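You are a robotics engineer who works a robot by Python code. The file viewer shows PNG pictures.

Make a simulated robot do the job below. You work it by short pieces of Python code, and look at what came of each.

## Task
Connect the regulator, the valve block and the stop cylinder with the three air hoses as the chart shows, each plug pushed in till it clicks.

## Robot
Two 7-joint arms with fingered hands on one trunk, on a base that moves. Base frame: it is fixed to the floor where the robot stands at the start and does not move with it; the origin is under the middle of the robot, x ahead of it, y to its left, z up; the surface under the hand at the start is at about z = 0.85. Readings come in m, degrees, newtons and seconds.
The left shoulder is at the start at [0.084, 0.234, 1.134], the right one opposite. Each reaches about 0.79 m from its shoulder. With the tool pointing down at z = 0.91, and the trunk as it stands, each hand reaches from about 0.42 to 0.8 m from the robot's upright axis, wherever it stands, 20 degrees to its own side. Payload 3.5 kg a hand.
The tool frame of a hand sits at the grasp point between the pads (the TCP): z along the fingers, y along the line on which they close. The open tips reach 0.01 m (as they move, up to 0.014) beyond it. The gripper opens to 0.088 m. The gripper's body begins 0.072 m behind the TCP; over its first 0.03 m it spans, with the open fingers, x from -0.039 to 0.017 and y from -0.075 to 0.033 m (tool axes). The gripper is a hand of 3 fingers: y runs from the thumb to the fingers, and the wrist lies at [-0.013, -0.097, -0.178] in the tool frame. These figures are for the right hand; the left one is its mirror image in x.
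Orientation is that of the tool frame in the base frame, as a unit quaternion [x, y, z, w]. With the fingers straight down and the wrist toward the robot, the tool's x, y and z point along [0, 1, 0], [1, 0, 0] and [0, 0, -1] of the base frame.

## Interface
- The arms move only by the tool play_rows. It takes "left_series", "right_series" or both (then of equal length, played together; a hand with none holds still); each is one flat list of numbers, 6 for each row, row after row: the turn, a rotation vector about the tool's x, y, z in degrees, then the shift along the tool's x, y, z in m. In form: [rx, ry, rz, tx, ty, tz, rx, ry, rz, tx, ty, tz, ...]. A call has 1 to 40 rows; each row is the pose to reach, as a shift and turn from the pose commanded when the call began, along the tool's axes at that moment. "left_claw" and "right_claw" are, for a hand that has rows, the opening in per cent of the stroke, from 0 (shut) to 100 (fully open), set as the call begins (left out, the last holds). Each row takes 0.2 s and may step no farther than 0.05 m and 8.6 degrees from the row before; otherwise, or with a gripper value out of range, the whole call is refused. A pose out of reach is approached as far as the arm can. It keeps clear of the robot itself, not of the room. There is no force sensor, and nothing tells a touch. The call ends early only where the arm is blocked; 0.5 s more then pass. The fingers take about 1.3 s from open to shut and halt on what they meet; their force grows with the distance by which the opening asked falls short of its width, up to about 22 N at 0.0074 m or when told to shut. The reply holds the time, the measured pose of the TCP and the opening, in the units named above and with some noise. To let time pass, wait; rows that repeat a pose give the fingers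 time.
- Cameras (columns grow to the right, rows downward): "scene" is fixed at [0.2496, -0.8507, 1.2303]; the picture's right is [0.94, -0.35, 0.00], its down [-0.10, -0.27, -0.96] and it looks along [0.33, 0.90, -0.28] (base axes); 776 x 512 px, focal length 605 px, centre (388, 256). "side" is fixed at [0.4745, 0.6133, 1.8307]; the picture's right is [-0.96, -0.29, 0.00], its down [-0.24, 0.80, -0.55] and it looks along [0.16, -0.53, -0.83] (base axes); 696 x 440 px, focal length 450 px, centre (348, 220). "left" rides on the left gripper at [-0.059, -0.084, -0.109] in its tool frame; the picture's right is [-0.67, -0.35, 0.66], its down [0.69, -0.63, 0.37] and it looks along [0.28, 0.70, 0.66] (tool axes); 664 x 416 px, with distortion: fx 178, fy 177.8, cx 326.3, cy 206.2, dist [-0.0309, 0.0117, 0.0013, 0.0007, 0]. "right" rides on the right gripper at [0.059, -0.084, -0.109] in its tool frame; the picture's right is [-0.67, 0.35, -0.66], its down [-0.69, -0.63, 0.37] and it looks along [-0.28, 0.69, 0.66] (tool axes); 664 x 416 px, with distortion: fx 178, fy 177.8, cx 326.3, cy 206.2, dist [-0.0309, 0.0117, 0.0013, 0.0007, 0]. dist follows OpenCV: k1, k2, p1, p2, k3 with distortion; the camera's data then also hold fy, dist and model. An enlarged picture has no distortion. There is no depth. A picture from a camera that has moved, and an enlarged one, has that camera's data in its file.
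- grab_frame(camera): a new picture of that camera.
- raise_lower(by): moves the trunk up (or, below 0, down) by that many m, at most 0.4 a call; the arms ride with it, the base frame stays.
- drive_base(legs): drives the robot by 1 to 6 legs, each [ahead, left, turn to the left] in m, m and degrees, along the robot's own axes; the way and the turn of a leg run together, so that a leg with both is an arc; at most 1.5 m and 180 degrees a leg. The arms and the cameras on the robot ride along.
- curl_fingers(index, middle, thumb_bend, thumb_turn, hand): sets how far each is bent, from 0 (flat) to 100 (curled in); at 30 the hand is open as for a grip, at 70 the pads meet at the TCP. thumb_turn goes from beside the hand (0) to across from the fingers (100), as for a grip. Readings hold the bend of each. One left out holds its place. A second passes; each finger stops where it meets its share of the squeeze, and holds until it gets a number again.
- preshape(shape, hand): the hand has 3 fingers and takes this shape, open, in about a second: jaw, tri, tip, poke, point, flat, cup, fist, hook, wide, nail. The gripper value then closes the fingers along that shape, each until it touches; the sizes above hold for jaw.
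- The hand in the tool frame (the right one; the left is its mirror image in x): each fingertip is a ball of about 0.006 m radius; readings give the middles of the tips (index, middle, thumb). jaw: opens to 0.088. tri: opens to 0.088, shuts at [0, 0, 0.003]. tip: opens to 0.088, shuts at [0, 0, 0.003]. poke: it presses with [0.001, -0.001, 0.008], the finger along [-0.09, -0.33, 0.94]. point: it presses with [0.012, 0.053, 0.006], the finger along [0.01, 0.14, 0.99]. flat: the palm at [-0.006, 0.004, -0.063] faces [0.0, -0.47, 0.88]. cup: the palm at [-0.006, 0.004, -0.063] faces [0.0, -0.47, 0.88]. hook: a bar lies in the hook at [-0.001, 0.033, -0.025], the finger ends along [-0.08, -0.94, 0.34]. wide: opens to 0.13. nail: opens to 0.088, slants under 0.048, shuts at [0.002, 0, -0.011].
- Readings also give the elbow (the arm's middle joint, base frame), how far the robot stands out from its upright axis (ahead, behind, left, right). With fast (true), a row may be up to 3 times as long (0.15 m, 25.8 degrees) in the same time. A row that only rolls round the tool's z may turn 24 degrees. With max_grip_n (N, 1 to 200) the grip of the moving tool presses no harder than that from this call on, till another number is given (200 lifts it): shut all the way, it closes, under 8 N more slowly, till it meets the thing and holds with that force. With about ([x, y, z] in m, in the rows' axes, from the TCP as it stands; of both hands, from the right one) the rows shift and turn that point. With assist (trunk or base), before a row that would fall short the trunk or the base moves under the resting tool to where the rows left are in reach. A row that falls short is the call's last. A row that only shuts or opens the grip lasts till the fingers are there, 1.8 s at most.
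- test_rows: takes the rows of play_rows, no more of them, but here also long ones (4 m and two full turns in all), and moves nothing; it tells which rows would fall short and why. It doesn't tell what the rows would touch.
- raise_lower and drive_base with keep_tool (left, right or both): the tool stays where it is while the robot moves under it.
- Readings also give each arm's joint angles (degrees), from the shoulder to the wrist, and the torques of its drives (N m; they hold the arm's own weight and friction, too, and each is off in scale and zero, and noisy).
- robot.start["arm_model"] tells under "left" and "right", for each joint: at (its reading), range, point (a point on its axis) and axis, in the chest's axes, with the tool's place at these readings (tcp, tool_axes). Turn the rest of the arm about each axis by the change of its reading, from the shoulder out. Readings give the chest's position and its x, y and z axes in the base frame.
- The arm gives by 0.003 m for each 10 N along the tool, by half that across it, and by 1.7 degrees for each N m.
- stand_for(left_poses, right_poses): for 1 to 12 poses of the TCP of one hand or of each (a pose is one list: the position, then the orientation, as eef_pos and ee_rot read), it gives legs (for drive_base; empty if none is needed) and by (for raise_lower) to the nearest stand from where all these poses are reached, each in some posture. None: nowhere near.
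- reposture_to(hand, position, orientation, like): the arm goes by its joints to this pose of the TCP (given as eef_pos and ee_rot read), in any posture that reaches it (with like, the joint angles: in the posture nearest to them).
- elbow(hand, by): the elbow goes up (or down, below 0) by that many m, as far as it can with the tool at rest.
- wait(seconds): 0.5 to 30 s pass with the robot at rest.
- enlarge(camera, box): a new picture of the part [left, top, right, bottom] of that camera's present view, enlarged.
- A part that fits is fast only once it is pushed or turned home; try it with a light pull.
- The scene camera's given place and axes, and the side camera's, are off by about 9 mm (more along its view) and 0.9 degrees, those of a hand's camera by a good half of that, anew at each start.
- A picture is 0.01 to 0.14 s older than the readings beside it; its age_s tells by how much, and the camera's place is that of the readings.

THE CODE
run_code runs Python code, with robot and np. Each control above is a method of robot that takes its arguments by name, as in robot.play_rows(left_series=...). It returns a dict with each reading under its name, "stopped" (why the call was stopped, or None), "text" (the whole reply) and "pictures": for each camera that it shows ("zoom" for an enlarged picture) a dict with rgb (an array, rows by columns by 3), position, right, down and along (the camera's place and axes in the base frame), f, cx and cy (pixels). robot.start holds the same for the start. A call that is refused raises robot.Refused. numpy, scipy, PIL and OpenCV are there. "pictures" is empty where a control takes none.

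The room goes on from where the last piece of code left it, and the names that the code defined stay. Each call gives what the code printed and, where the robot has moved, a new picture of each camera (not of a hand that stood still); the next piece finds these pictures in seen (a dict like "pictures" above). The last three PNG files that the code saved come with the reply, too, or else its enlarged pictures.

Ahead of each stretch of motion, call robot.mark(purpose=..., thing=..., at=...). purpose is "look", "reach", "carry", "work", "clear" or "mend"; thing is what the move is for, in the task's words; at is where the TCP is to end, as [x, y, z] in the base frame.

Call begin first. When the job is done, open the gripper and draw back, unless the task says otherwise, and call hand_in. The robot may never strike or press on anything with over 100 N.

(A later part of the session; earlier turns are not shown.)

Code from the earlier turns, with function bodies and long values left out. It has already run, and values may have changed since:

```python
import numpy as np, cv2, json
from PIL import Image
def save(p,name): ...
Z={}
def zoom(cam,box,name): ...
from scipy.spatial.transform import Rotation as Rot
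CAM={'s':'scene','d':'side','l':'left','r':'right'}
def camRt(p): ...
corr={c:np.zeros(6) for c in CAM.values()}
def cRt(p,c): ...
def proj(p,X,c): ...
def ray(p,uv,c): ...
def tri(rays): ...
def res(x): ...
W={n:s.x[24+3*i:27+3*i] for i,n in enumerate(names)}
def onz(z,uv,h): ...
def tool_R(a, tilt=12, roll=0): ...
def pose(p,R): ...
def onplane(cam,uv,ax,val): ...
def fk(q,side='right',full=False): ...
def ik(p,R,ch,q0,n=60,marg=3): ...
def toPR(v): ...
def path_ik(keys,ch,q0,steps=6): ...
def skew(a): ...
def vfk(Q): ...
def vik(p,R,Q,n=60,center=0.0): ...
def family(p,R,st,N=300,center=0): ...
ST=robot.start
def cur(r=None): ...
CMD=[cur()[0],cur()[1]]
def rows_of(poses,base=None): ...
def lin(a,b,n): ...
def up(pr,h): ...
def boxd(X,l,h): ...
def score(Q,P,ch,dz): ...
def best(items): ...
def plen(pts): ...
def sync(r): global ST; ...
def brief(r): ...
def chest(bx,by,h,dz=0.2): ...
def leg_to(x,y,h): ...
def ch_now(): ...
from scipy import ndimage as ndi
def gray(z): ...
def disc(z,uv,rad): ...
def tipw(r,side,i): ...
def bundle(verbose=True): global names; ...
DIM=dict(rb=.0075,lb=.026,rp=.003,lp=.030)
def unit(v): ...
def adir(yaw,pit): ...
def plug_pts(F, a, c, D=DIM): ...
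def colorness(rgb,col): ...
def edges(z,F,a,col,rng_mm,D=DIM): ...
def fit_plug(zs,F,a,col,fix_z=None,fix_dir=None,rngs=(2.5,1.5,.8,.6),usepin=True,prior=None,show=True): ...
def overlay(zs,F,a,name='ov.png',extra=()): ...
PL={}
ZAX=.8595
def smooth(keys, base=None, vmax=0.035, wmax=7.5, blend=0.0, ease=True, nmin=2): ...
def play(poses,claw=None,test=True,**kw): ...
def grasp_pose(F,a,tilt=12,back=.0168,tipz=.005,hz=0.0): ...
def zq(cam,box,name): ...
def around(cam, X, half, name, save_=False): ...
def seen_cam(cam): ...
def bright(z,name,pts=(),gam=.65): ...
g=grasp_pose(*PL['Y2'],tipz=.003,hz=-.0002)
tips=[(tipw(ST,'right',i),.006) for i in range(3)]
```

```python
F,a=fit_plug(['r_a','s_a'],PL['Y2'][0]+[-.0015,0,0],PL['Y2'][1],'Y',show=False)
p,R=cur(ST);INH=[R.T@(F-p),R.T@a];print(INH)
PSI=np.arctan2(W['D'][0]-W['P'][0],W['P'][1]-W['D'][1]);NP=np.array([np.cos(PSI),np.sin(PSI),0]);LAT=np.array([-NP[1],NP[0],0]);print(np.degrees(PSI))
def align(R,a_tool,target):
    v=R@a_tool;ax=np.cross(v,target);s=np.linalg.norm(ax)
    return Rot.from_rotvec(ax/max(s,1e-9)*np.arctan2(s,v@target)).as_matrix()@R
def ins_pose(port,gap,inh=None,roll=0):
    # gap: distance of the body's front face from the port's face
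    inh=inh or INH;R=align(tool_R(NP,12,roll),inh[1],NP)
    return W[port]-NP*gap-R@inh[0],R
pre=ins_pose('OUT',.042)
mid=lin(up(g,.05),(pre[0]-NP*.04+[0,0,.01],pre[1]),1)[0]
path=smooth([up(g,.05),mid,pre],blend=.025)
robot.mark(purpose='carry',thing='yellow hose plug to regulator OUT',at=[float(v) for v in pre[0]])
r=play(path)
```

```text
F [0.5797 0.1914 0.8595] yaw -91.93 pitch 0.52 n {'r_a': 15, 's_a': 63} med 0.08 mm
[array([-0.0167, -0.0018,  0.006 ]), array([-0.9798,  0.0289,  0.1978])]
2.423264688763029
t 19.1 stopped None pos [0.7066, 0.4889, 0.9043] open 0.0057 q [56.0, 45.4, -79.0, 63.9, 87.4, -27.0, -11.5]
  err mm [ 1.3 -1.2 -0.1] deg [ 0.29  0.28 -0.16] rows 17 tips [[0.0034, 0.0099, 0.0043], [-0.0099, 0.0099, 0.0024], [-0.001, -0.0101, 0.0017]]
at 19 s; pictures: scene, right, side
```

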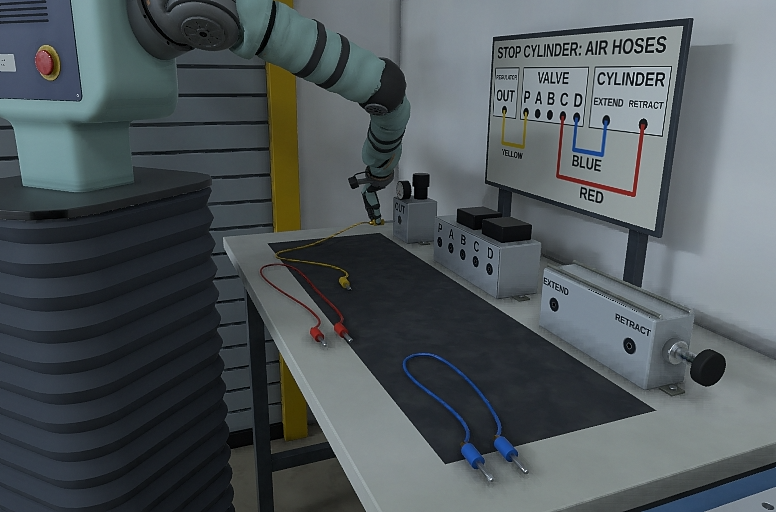

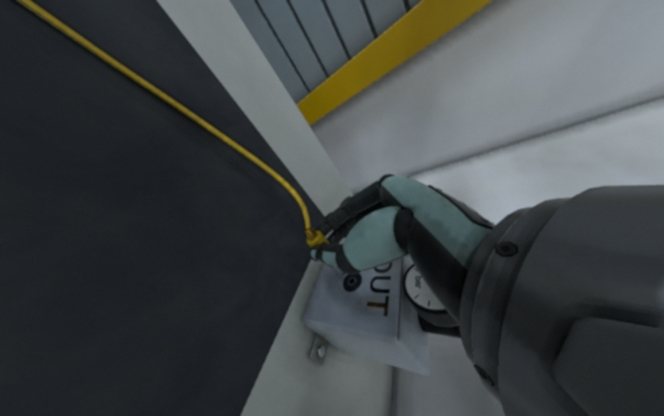

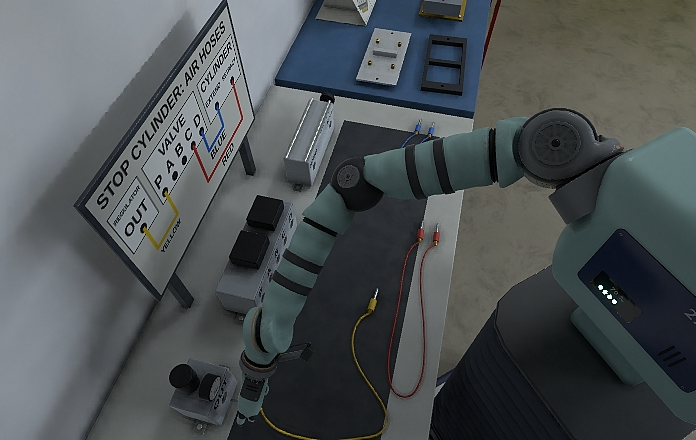

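```python
def look(X,tag='a',cams_=('scene','right','side'),marks=True):
    tips=[(tipw(ST,'right',i),.006) for i in range(3)] if marks else []
    for c in cams_:
        k={'scene':'s','right':'r','side':'d','left':'l'}[c];around(c,X,0,k+'_'+tag);bright(k+'_'+tag,k+'_'+tag+'.png',tips)
look(W['OUT']-NP*.035)
print(ST['text'])
```

```text
time: 19.1
left_eef_pos: [0.2318, 0.8193, 1.4295]
left_ee_rot: [0.381, 0.924, -0.001, 0.001]
left_opening: 0.0877
left_shape: jaw
left_bend: [30.0, 30.0, 30.0, 97.0]
left_fingertips: [[-0.0048, 0.049, 0.0015], [0.0095, 0.0496, 0.0034], [-0.0001, -0.0502, 0.0005]]
left_joint angles: [95.2, 82.3, -52.9, 92.4, 125.3, -111.0, 69.6]
left_joint torques: [10.99, 2.18, 4.87, -2.11, -0.22, 0.12, 0.05]
left_elbow: [-0.0837, 0.7054, 1.4536]
right_eef_pos: [0.7066, 0.4889, 0.9043]
right_ee_rot: [-0.005, 0.995, 0.003, 0.097]
right_opening: 0.0057
right_shape: jaw
right_bend: [66.0, 67.0, 67.0, 100.0]
right_fingertips: [[0.0034, 0.0099, 0.0043], [-0.0099, 0.0099, 0.0024], [-0.001, -0.0101, 0.0017]]
right_joint angles: [56.0, 45.4, -79.0, 63.9, 87.4, -27.0, -11.5]
right_joint torques: [13.76, 4.94, 4.2, 0.62, -0.14, 0.22, 0.09]
right_elbow: [0.5946, 0.1549, 1.2208]
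right joints allow a turn about the tool's z of: [0.0, 0.0]
trunk travel left (down, up): [-0.398, 0.056]
robot x, y, heading: [0.1281, 0.2471, 44.9]
stands out: [0.619, 0.251, 0.542, 0.46]
chest position: [0.112, 0.2292, 1.3247]
chest axes: [[0.7047, 0.7094, -0.0117], [-0.7095, 0.7047, -0.0002], [0.0081, 0.0085, 0.9999]]
at 19 s; pictures: s_a.png, r_a.png, d_a.png
```

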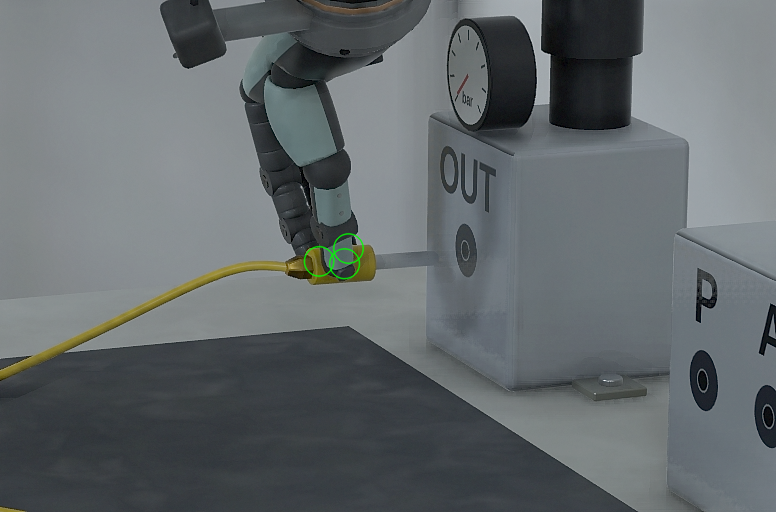

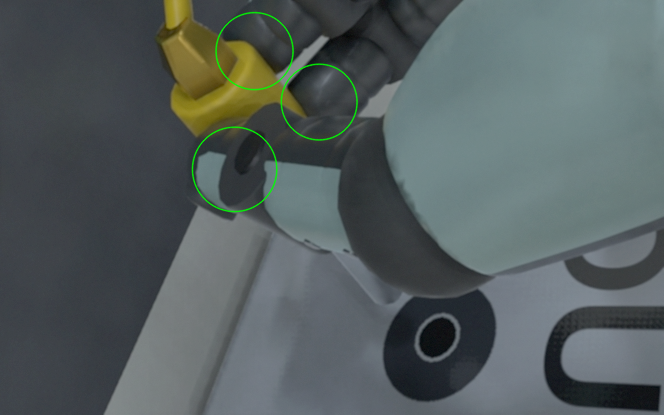

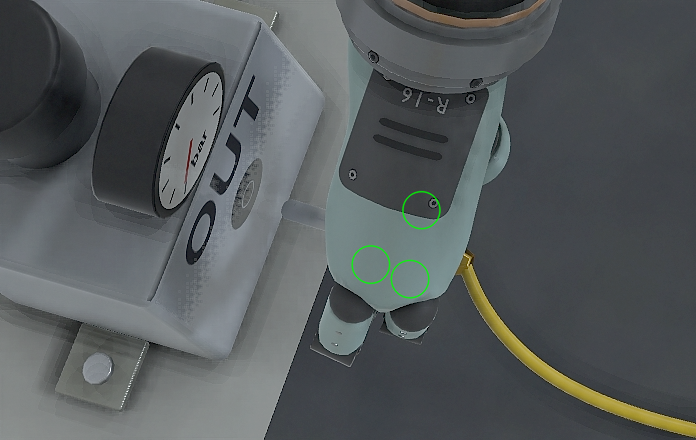

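```python
def inhand_guess():
    p,R=cur(ST);return p+R@INH[0],R@INH[1]
def report(F,a,port):
    T=F+a*DIM['lp'];d=T-W[port];p,R=cur(ST)
    print('tip rel port mm: along %.2f lat %.2f up %.2f | front gap %.2f | yaw err %.2f pitch %.2f'%(d@NP*1e3,d@LAT*1e3,d[2]*1e3,(W[port]-F)@NP*1e3,np.degrees(np.arctan2(a@LAT,a@NP)),np.degrees(np.arcsin(a[2]))),'| in hand',(R.T@(F-p)*1e3).round(1),(R.T@a).round(3))
F,a=fit_plug(['r_a','s_a','d_a'],*inhand_guess(),'Y',show=False,rngs=(3,2,1.5,.8,.6))
overlay(['r_a','s_a','d_a'],F,a,extra=[W['OUT']]);report(F,a,'OUT')
T=tri([ray(Z[z],uv,corr[CAM[z[0]]]) for z,uv in [('s_a',(433,258.5)),('r_a',(385,289)),('d_a',(293,212))]]);print(T,F+a*.02715)
for z,uv in [('s_a',(466,250)),('r_a',(437,337)),('d_a',(246.5,194))]: print(z,proj(Z[z],W['OUT'],corr[CAM[z[0]]]),uv)
```

```text
F [0.7222 0.4886 0.9   ] yaw 0.40 pitch -0.47 n {'r_a': 22, 's_a': 60, 'd_a': 8} med 0.09 mm
tip rel port mm: along -12.72 lat -0.91 up -1.99 | front gap 42.70 | yaw err -2.02 pitch -0.47 | in hand [-14.4  -0.5   7.2] [-0.98  -0.004  0.201]
[0.75   0.4898 0.8994] [0.7493 0.4888 0.8998]
s_a [[466.2405 250.1965]] (466, 250)
r_a [[436.5621 329.4355]] (437, 337)
d_a [[246.9399 193.5481]] (246.5, 194)
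at 19 s; pictures: ov.png
```

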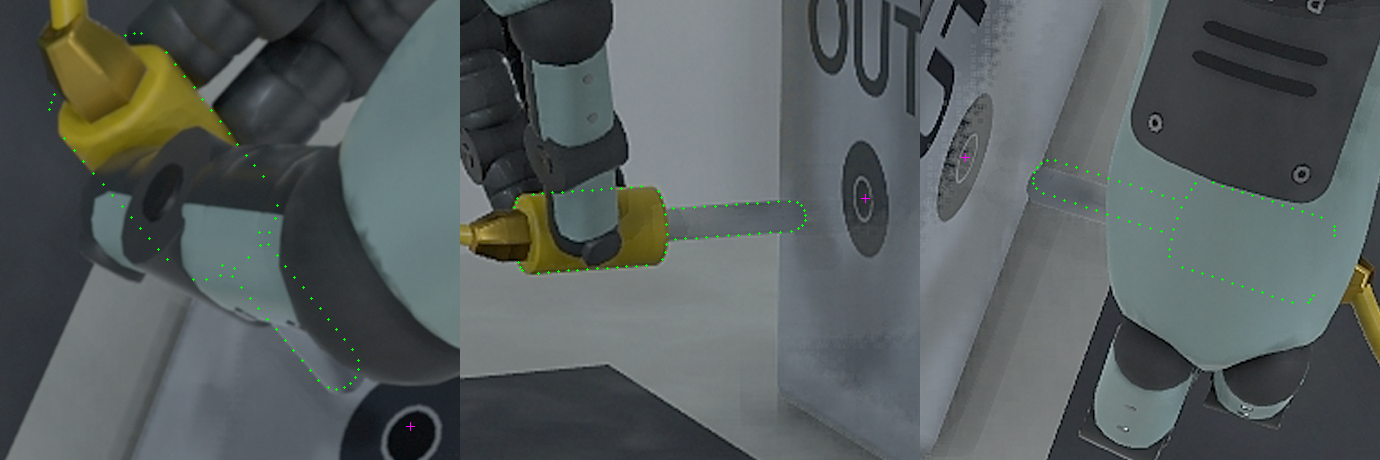

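```python
def ring(z,port,rad=.0035,search=14):
    # find the image shift that lays a circle of the port on its bright ring
    p=Z[z];c=corr[CAM[z[0]]];th=np.linspace(0,2*np.pi,60,endpoint=False)
    circ=lambda r_:proj(p,W[port]+r_*(np.cos(th)[:,None]*LAT+np.sin(th)[:,None]*np.array([0,0,1.])),c)
    g_=ndi.gaussian_filter(gray(z),.7);A,B,C,D,E=circ(rad),circ(rad-.0009),circ(rad+.0011),circ(.0092),circ(.0112)
    def sc(d):
        f=lambda U:ndi.map_coordinates(g_,[U[:,1]+d[1]-.5,U[:,0]+d[0]-.5],order=1,mode='nearest')
        return np.clip(f(A)-np.maximum(f(B),f(C)),-5,15).mean()+.5*np.clip(f(E)-f(D),-5,15).mean()
    b=max(((sc((i,j)),i,j) for i in range(-search,search+1) for j in range(-search,search+1)))
    b=max(((sc((b[1]+i,b[2]+j)),b[1]+i,b[2]+j) for i in np.arange(-1,1.01,.2) for j in np.arange(-1,1.01,.2)))
    return b
def anchor(z,port,search=14,minsc=3):
    b=ring(z,port,search=search);print(z,'ring score %.1f shift %.1f %.1f'%b)
    if b[0]>minsc:
        Z[z]=dict(Z[z]);Z[z]['cx']+=b[1];Z[z]['cy']+=b[2]
anchor('r_a','OUT');anchor('s_a','OUT',4);anchor('d_a','OUT',4)
F,a=fit_plug(['r_a','s_a','d_a'],F+[0,.0008,0],a,'Y',show=False,rngs=(1.5,1,.8,.6))
overlay(['r_a','s_a','d_a'],F,a,extra=[W['OUT']]);report(F,a,'OUT')
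```

```text
r_a ring score 11.8 shift 1.2 12.2
s_a ring score 11.2 shift -0.4 0.2
d_a ring score 9.5 shift 0.2 1.6
F [0.7229 0.4902 0.8997] yaw 0.35 pitch -0.35 n {'r_a': 33, 's_a': 60, 'd_a': 20} med 0.10 mm
tip rel port mm: along -11.95 lat 0.58 up -2.24 | front gap 41.93 | yaw err -2.07 pitch -0.35 | in hand [-15.1   1.1   7.7] [-0.98  -0.004  0.199]
at 19 s; pictures: ov.png
```

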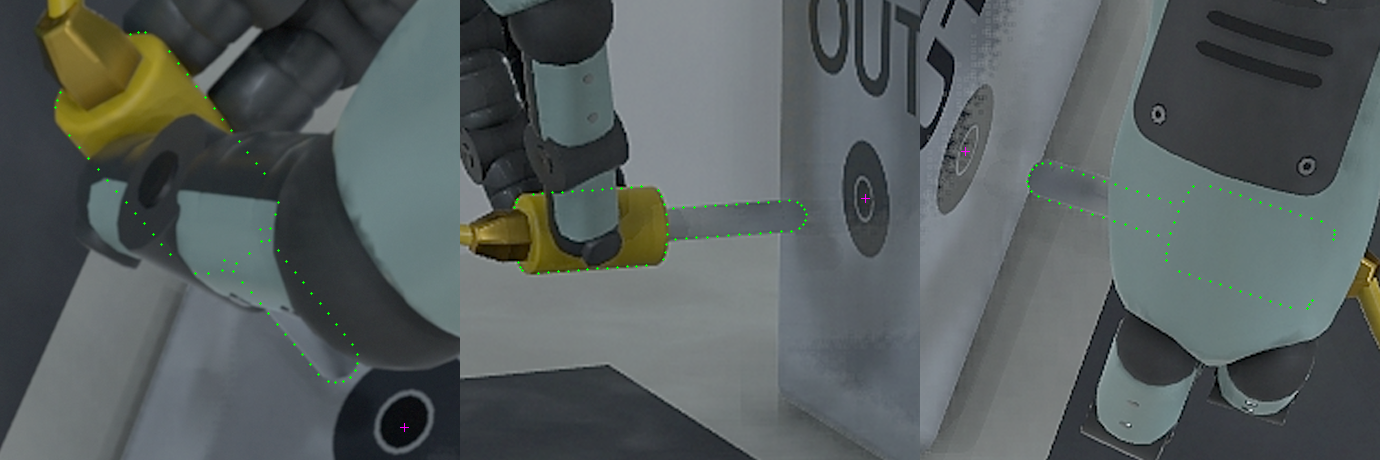

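```python
def corrected(F,a,port,gap,rot=1.0):
    # commanded pose that puts the measured plug on the port's axis with its front face at 'gap'
    dR=Rot.from_rotvec(rot*Rot.from_matrix(align(np.eye(3),a,NP)).as_rotvec()).as_matrix()
    T=F+a*DIM['lp'];Tt=W[port]-NP*(gap-DIM['lp'])
    return Tt+dR@(CMD[0]-T),dR@CMD[1]
def keep_inh(F,a):
    p,R=cur(ST);INH[:]=[R.T@(F-p),R.T@a]
def measure(port,col,guess=None,cams_=('right','scene','side'),ring_=True,rngs=(2,1.5,1,.6),gap=.03):
    zs=[]
    for c in cams_:
        k={'scene':'s','right':'r','side':'d','left':'l'}[c]+'_a';around(c,W[port]-NP*gap,0,k);zs.append(k)
        if ring_: anchor(k,port,16 if c=='right' else 4,5)
    F,a=fit_plug(zs,*(guess or inhand_guess()),col,show=False,rngs=rngs)
    overlay(zs,F,a,extra=[W[port]]);report(F,a,port);return F,a
keep_inh(F,a)
t=corrected(F,a,'OUT',.032)
robot.mark(purpose='work',thing='push yellow plug into OUT',at=[float(v) for v in t[0]+NP*.032])
r=play(smooth([t],vmax=.006))
F,a=measure('OUT','Y',guess=(W['OUT']-NP*.032,NP))
```

```text
t 20.3 stopped None pos [0.7148, 0.487, 0.9054] open 0.0053 q [55.4, 44.8, -76.6, 60.8, 94.7, -28.8, -21.6]
  err mm [-0.5 -1.2 -0.9] deg [-0.25  0.28 -0.45] rows 4 tips [[0.0043, 0.0095, 0.0033], [-0.0099, 0.0099, 0.0024], [-0.001, -0.0101, 0.0017]]
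r_a ring score 12.5 shift -3.6 13.6
s_a ring score 11.2 shift -0.4 0.4
d_a ring score 9.3 shift 0.2 0.6
F [0.7324 0.4896 0.9001] yaw 4.30 pitch -2.08 n {'r_a': 29, 's_a': 60, 'd_a': 20} med 0.10 mm
tip rel port mm: along -2.48 lat 1.68 up -2.76 | front gap 32.44 | yaw err 1.87 pitch -2.08 | in hand [-16.3   1.9   8.7] [-0.972  0.033  0.234]
at 20 s; pictures: scene, right, side, ov.png
```

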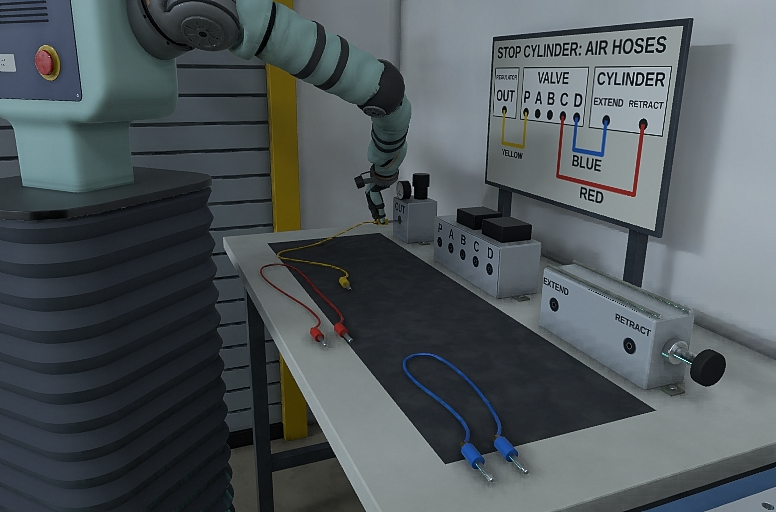

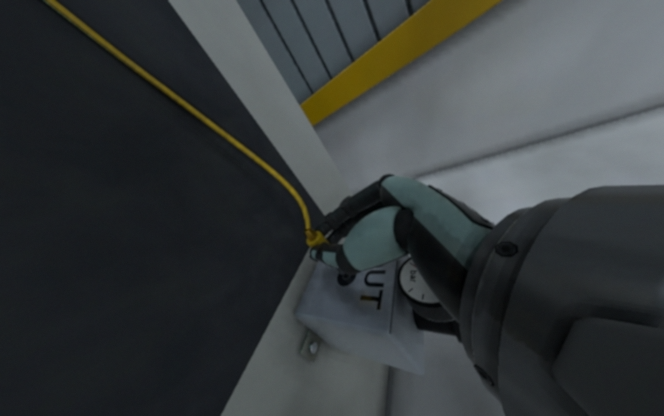

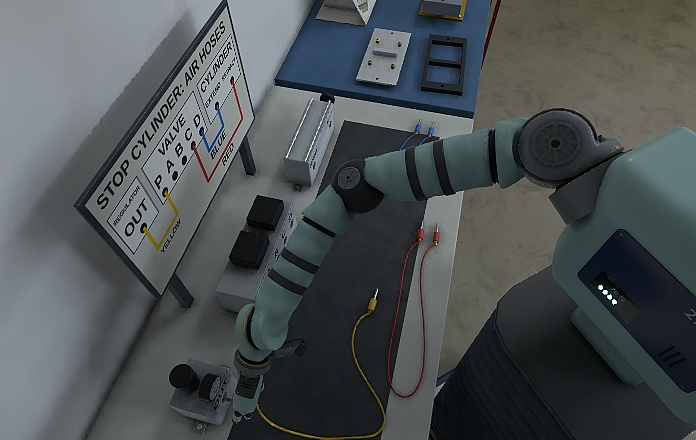

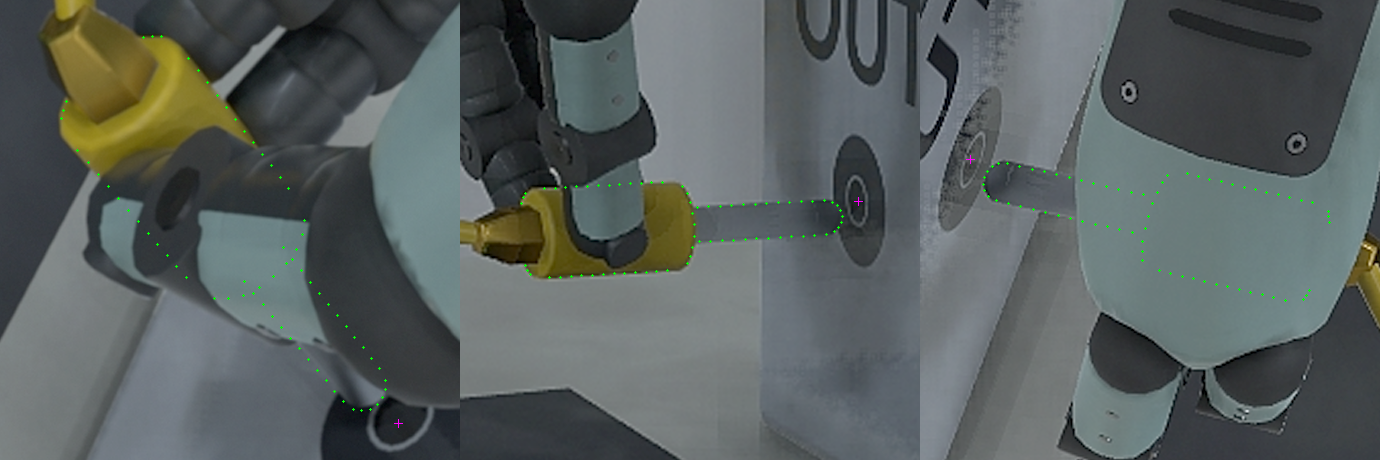

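```python
keep_inh(F,a);Z['r_prev']=Z['r_a']
t=corrected(F,a,'OUT',.032)
r=play(smooth([t],vmax=.006,ease=False),claw=0,max_grip_n=7)
F,a=measure('OUT','Y',guess=(W['OUT']-NP*.032,NP))
```

```text
t 21.1 stopped None pos [0.7153, 0.4896, 0.9062] open 0.0065 q [56.3, 45.5, -79.3, 63.4, 85.2, -26.3, -11.8]
  err mm [-0.2  1.5 -1.2] deg [-0.04  0.29  0.18] rows 2 tips [[0.0058, 0.009, 0.0043], [-0.0088, 0.0101, 0.0038], [-0.0027, -0.0123, 0.0025]]
r_a ring score 12.0 shift -10.4 4.8
s_a ring score 11.5 shift -0.4 0.4
d_a ring score 9.8 shift 0.2 0.6
F [0.7327 0.4884 0.9016] yaw -0.07 pitch -1.33 n {'r_a': 28, 's_a': 62, 'd_a': 13} med 0.12 mm
tip rel port mm: along -2.17 lat -1.81 up -0.88 | front gap 32.13 | yaw err -2.50 pitch -1.33 | in hand [-15.8  -1.5   8.6] [-0.966 -0.021  0.257]
at 21 s; pictures: scene, side, ov.png
```

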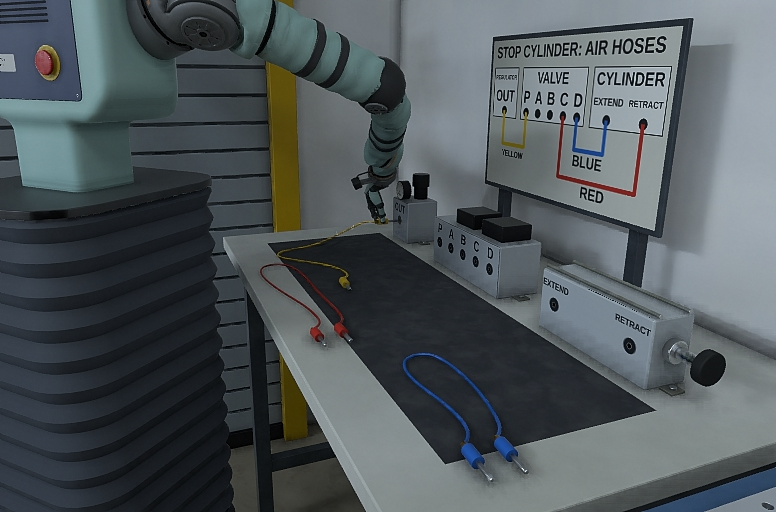

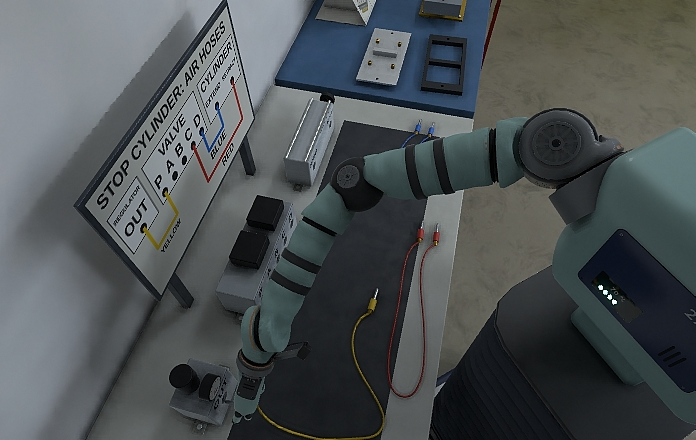

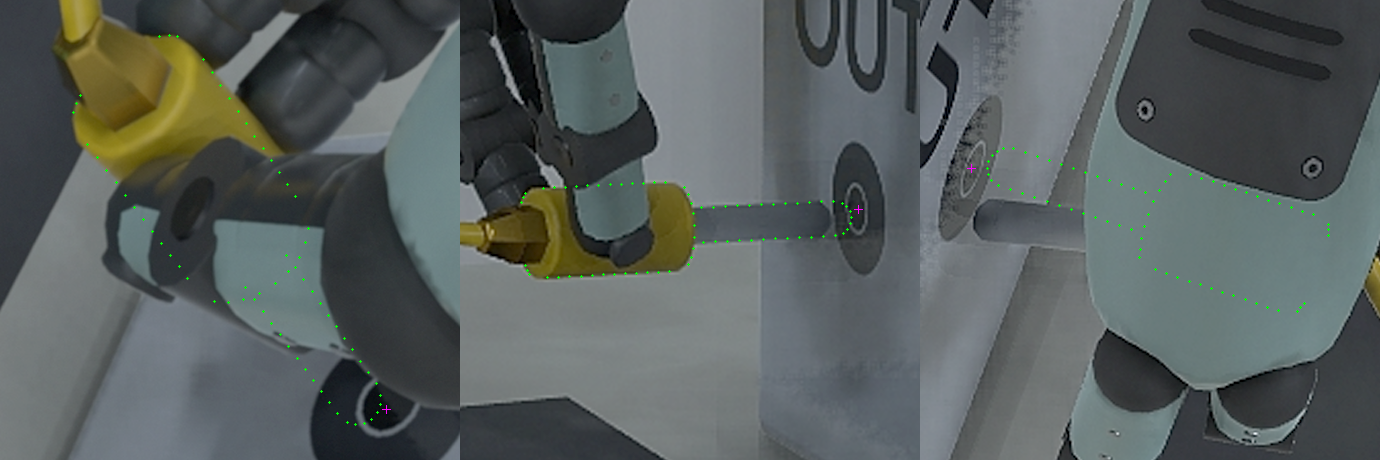

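```python
a1=Rot.from_euler('z',10,degrees=True).apply(NP);a1=unit(a1+[0,0,-.06])
F,a=fit_plug(['r_a','s_a','d_a'],W['OUT']-NP*.032+LAT*.002+[0,0,-.001],a1,'Y',show=False,rngs=(2.5,2,1.5,1,.6))
overlay(['r_a','s_a','d_a'],F,a,extra=[W['OUT']]);report(F,a,'OUT')
look(W['OUT']-NP*.035,'b',('scene','right'));print(ST['right_bend'])
```

```text
F [0.7327 0.4918 0.9007] yaw 9.15 pitch -3.64 n {'r_a': 25, 's_a': 63, 'd_a': 24} med 0.11 mm
tip rel port mm: along -2.27 lat 6.37 up -2.92 | front gap 32.00 | yaw err 6.72 pitch -3.64 | in hand [-15.7   1.8   9.4] [-0.946  0.139  0.293]
[67.0, 66.0, 66.0, 100.0]
at 21 s; pictures: ov.png, s_b.png, r_b.png
```

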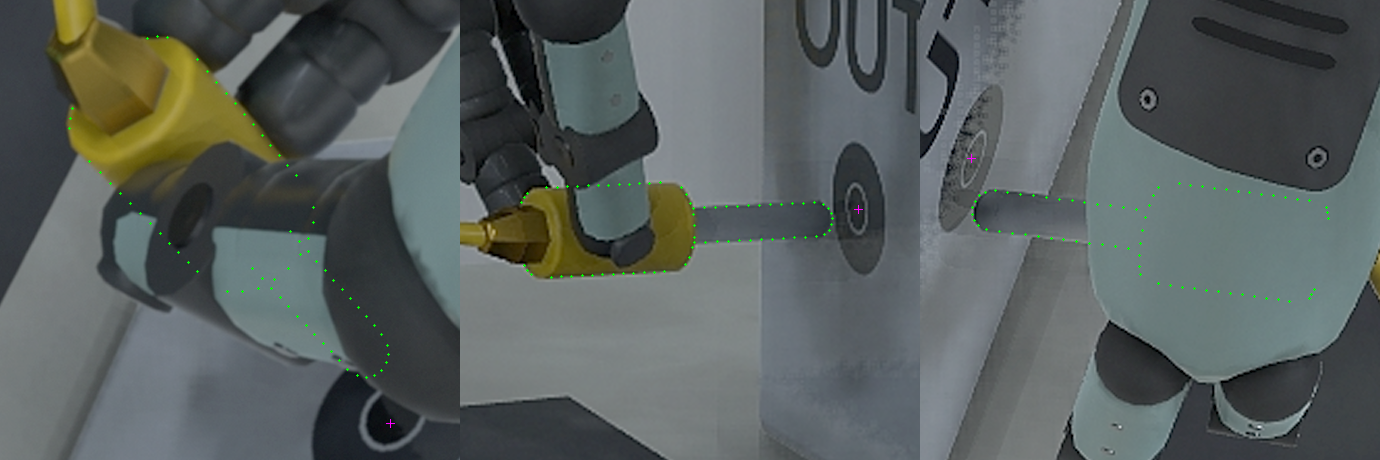

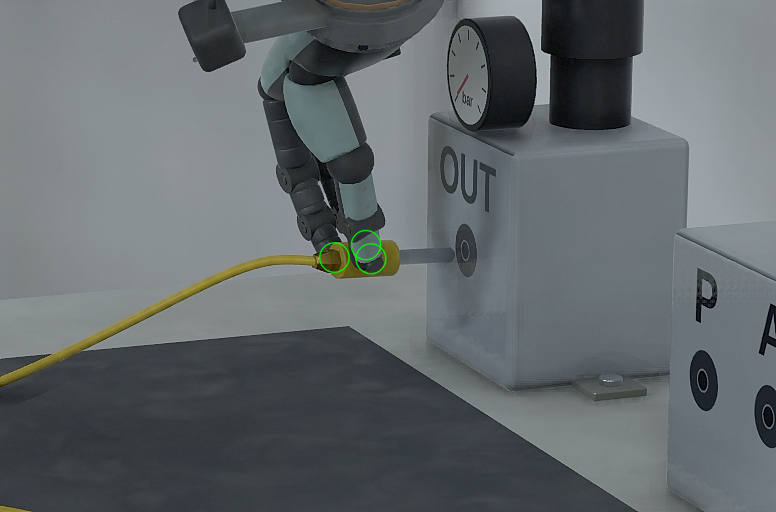

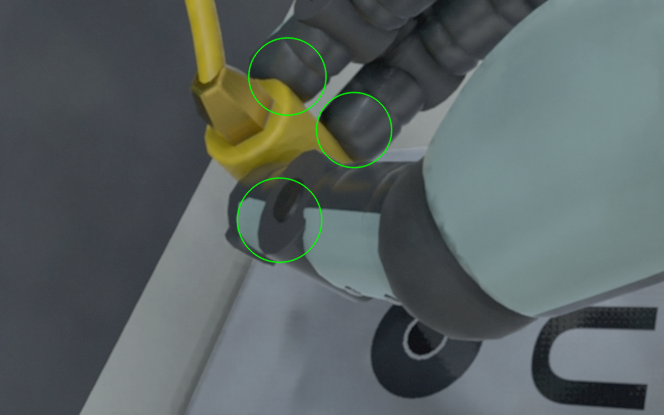

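```python
keep_inh(F,a);Z['r_prev']=Z['r_a']
t=corrected(F,a,'OUT',.0322)
r=play(smooth([t],vmax=.006,wmax=4,ease=False))
F,a=measure('OUT','Y',rngs=(3,2.5,2,1.5,1,.6))
```

```text
t 22.0 stopped None pos [0.7137, 0.4875, 0.9067] open 0.0062 q [54.9, 45.8, -78.2, 68.8, 57.2, -30.2, 19.7]
  err mm [-1.   0.2 -0.5] deg [ 0.02  0.1  -0.25] rows 2 tips [[0.0049, 0.0082, 0.0047], [-0.0086, 0.0099, 0.0027], [-0.0016, -0.0121, 0.0025]]
r_a ring score 5.4 shift -5.0 7.2
s_a ring score 9.6 shift -0.4 0.2
d_a ring score 8.6 shift 0.2 0.6
F [0.7323 0.4863 0.9028] yaw -1.51 pitch 2.19 n {'r_a': 29, 's_a': 59, 'd_a': 25} med 0.10 mm
tip rel port mm: along -2.77 lat -4.67 up 2.18 | front gap 32.68 | yaw err -3.94 pitch 2.19 | in hand [-16.6   0.7   9.3] [-0.962  0.078  0.262]
at 22 s; pictures: scene, right, side, ov.png
```

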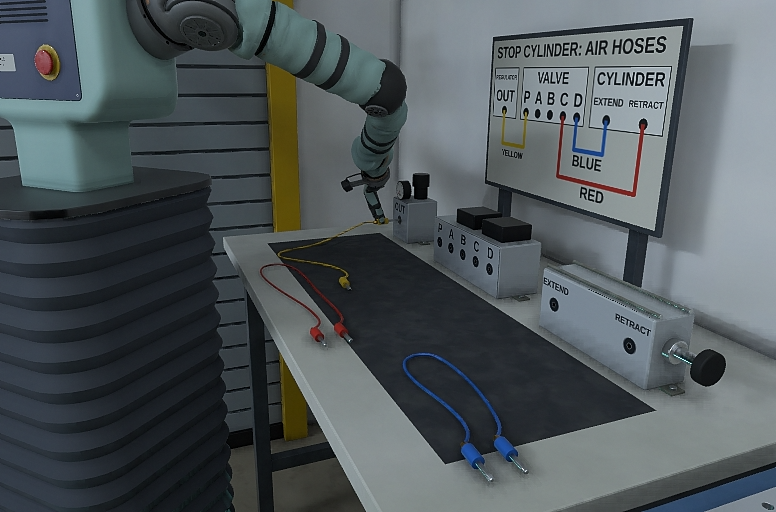

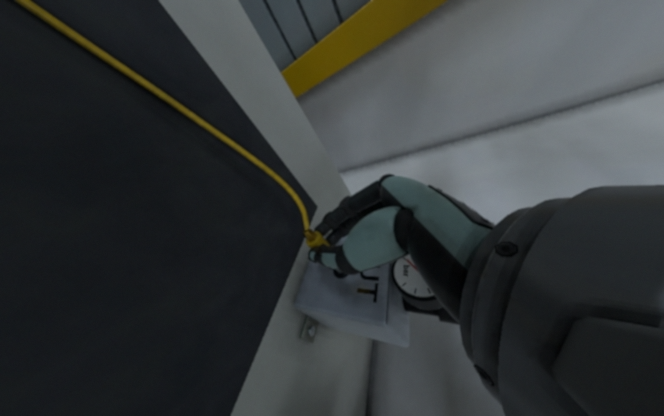

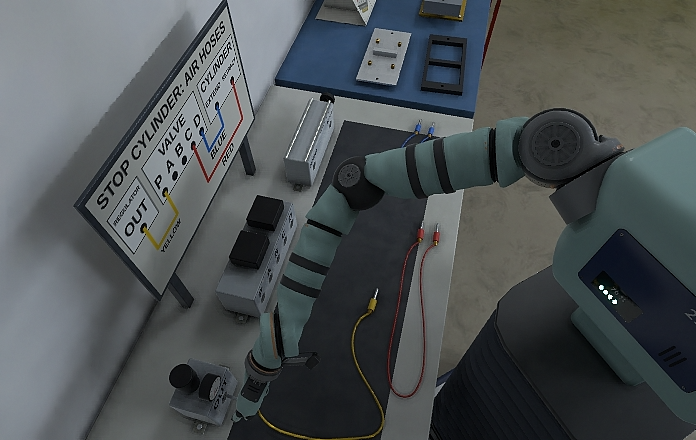

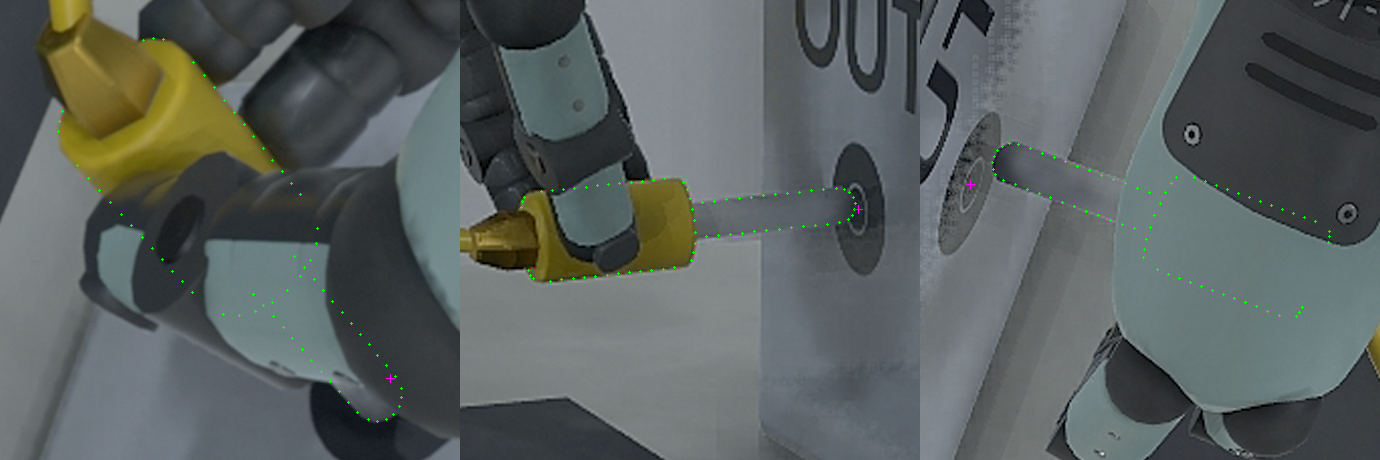

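```python
gf=robot.grab_frame(camera='right');print(gf['text'][:600])
keep_inh(F,a);Z['r_prev']=Z['r_a']
t=corrected(F,a,'OUT',.0315)
r=play(smooth([t],vmax=.006,wmax=4,ease=False))
F,a=measure('OUT','Y',rngs=(3,2.5,2,1.5,1,.6))
```

```text
taken
t 22.8 stopped None pos [0.7167, 0.4892, 0.9061] open 0.0061 q [59.1, 46.0, -85.1, 65.5, 73.0, -24.1, 4.7]
  err mm [ 0.8  0.5 -0.8] deg [-0.41 -0.09 -0.09] rows 2 tips [[0.0049, 0.0082, 0.0047], [-0.0086, 0.0099, 0.0027], [0.0004, -0.0119, 0.0035]]
r_a ring score 9.5 shift -1.8 -1.6
s_a ring score 10.7 shift -0.4 -0.2
d_a ring score 9.3 shift 0.4 0.2
F [0.7341 0.4892 0.9009] yaw 0.12 pitch 0.85 n {'r_a': 30, 's_a': 52, 'd_a': 23} med 0.11 mm
tip rel port mm: along -0.79 lat -0.96 up -0.38 | front gap 30.76 | yaw err -2.30 pitch 0.85 | in hand [-15.4   0.6   9.6] [-0.967  0.035  0.251]
at 23 s; pictures: scene, right, side, ov.png
```

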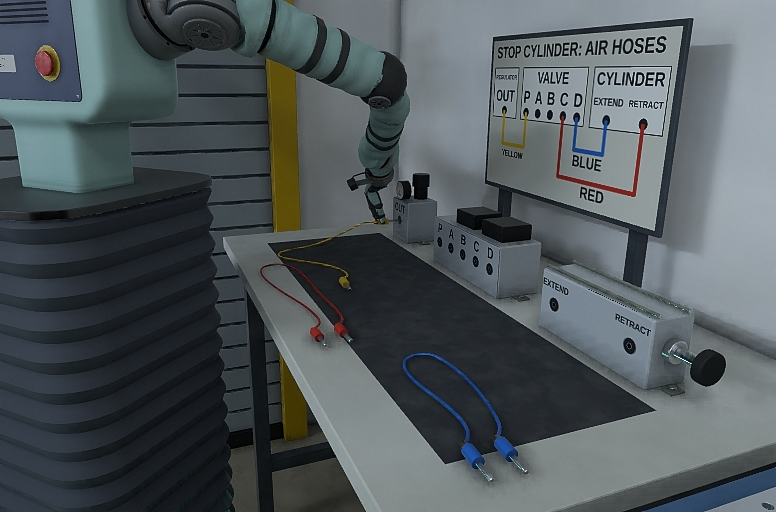

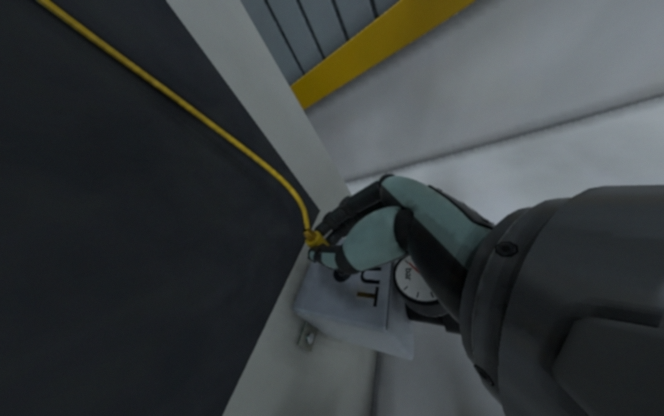

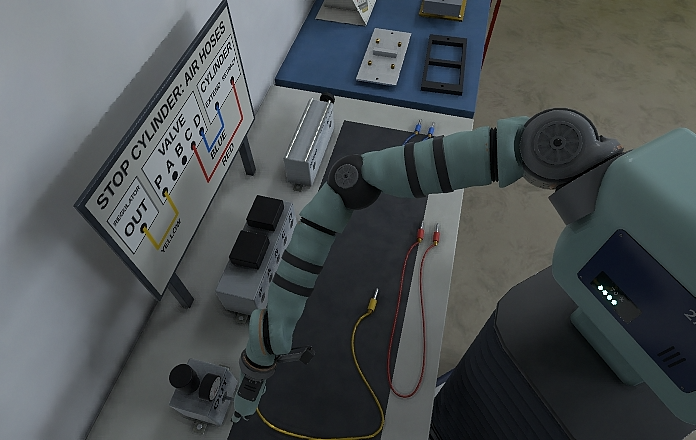

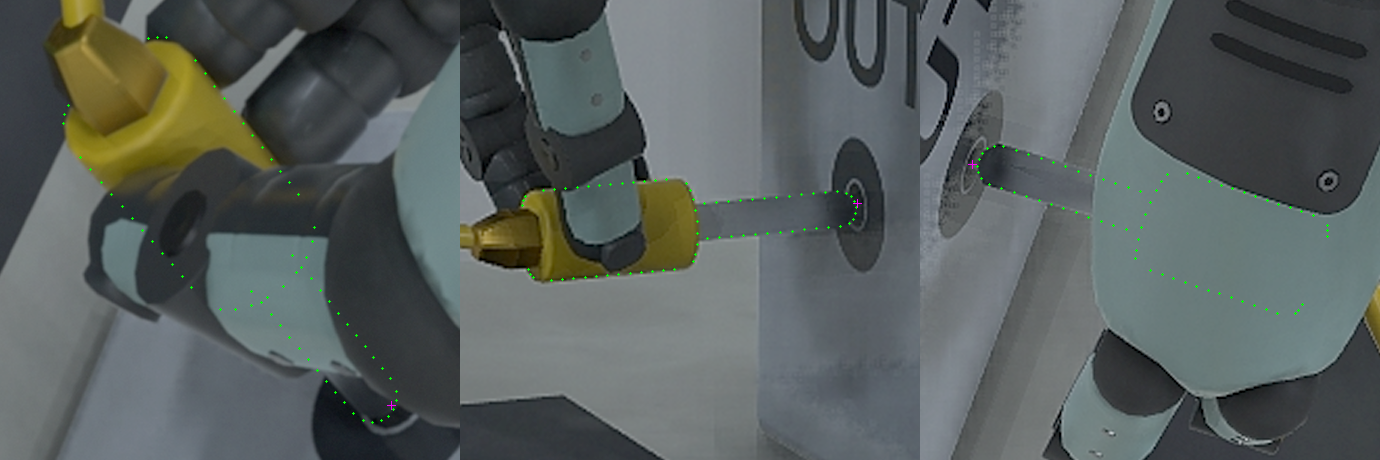

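```python
keep_inh(F,a);UP=np.array([0,0,1.])
def rel(L): return [(CMD[0]+(NP*x+LAT*y+UP*z)*1e-3,CMD[1]) for x,y,z in L]
r=play(rel([(.3,1.4,.4),(2.5,1.4,.4),(6,1.1,.5),(10,.5,.6)]))
F,a=measure('OUT','Y',ring_=False,rngs=(3,2.5,2,1.5,1,.6))
```

```text
t 24.0 stopped None pos [0.7248, 0.4907, 0.9074] open 0.0061 q [59.7, 45.3, -85.6, 62.3, 79.4, -23.2, -2.1]
  err mm [-1.1  1.1 -0.1] deg [-0.41 -0.09 -0.09] rows 4 tips [[0.0049, 0.0082, 0.0047], [-0.0086, 0.0099, 0.0027], [0.0004, -0.0119, 0.0035]]
F [0.7434 0.4892 0.9021] yaw 2.39 pitch -1.01 n {'r_a': 19, 's_a': 49, 'd_a': 17} med 0.10 mm
tip rel port mm: along 8.54 lat -0.21 up -0.20 | front gap 21.46 | yaw err -0.03 pitch -1.01 | in hand [-16.6  -0.9  10.1] [-0.957  0.075  0.281]
at 24 s; pictures: scene, right, side, ov.png
```

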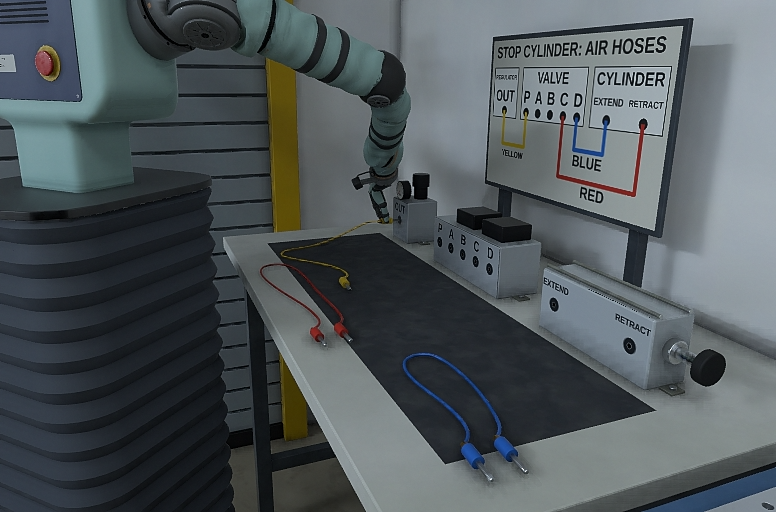

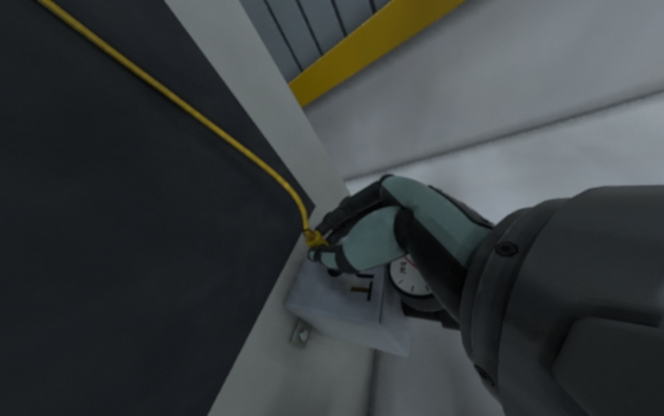

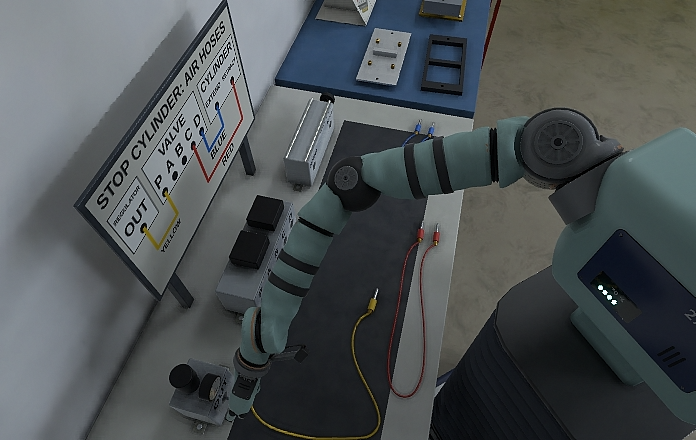

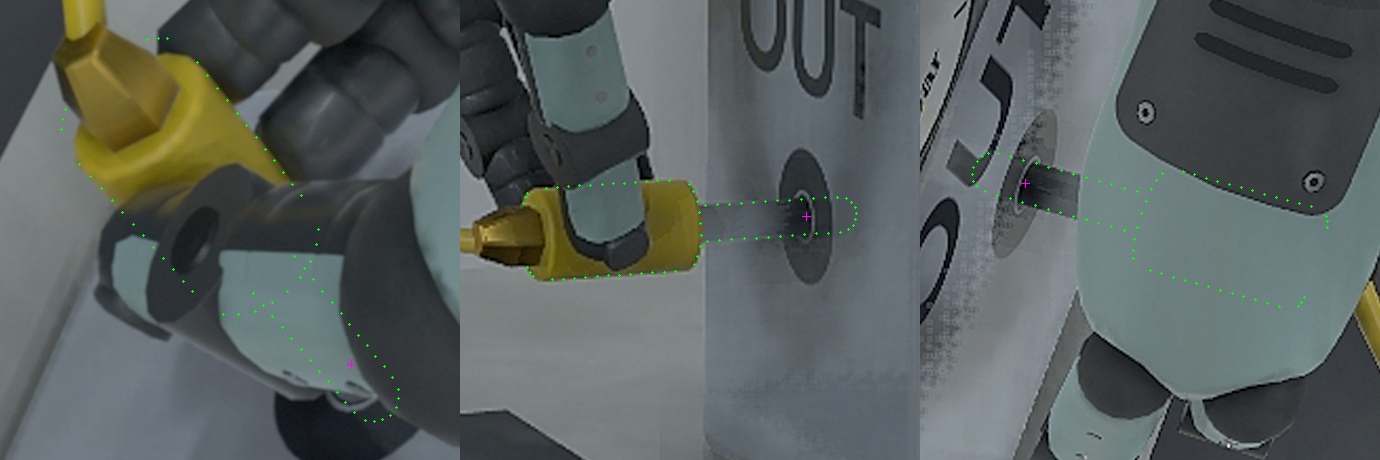

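```python
keep_inh(F,a)
r=play(rel([(4,-.1,-.1),(9,-.2,-.3),(14,-.2,-.4),(17,-.2,-.5)]))
F,a=measure('OUT','Y',ring_=False,rngs=(3,2.5,2,1.5,1,.6));print(ST['right_joint torques'])
```

```text
t 25.2 stopped None pos [0.74, 0.4913, 0.9082] open 0.0064 q [59.2, 43.5, -83.5, 56.6, 90.3, -23.5, -15.0]
  err mm [-2.9  1.1  1.2] deg [ 0.05  0.13 -0.03] rows 4 tips [[0.0049, 0.0082, 0.0047], [-0.0086, 0.0099, 0.0027], [0.0025, -0.0126, 0.0029]]
F [0.7563 0.4895 0.9014] yaw -0.47 pitch -0.29 n {'r_a': 17, 's_a': 30, 'd_a': 14} med 0.12 mm
tip rel port mm: along 21.40 lat -1.97 up -0.54 | front gap 8.56 | yaw err -2.89 pitch -0.29 | in hand [-14.   -1.3  10.9] [-0.964  0.024  0.267]
[15.32, 7.88, 4.17, -2.44, -0.66, 0.5, -0.23]
at 25 s; pictures: scene, right, side, ov.png
```

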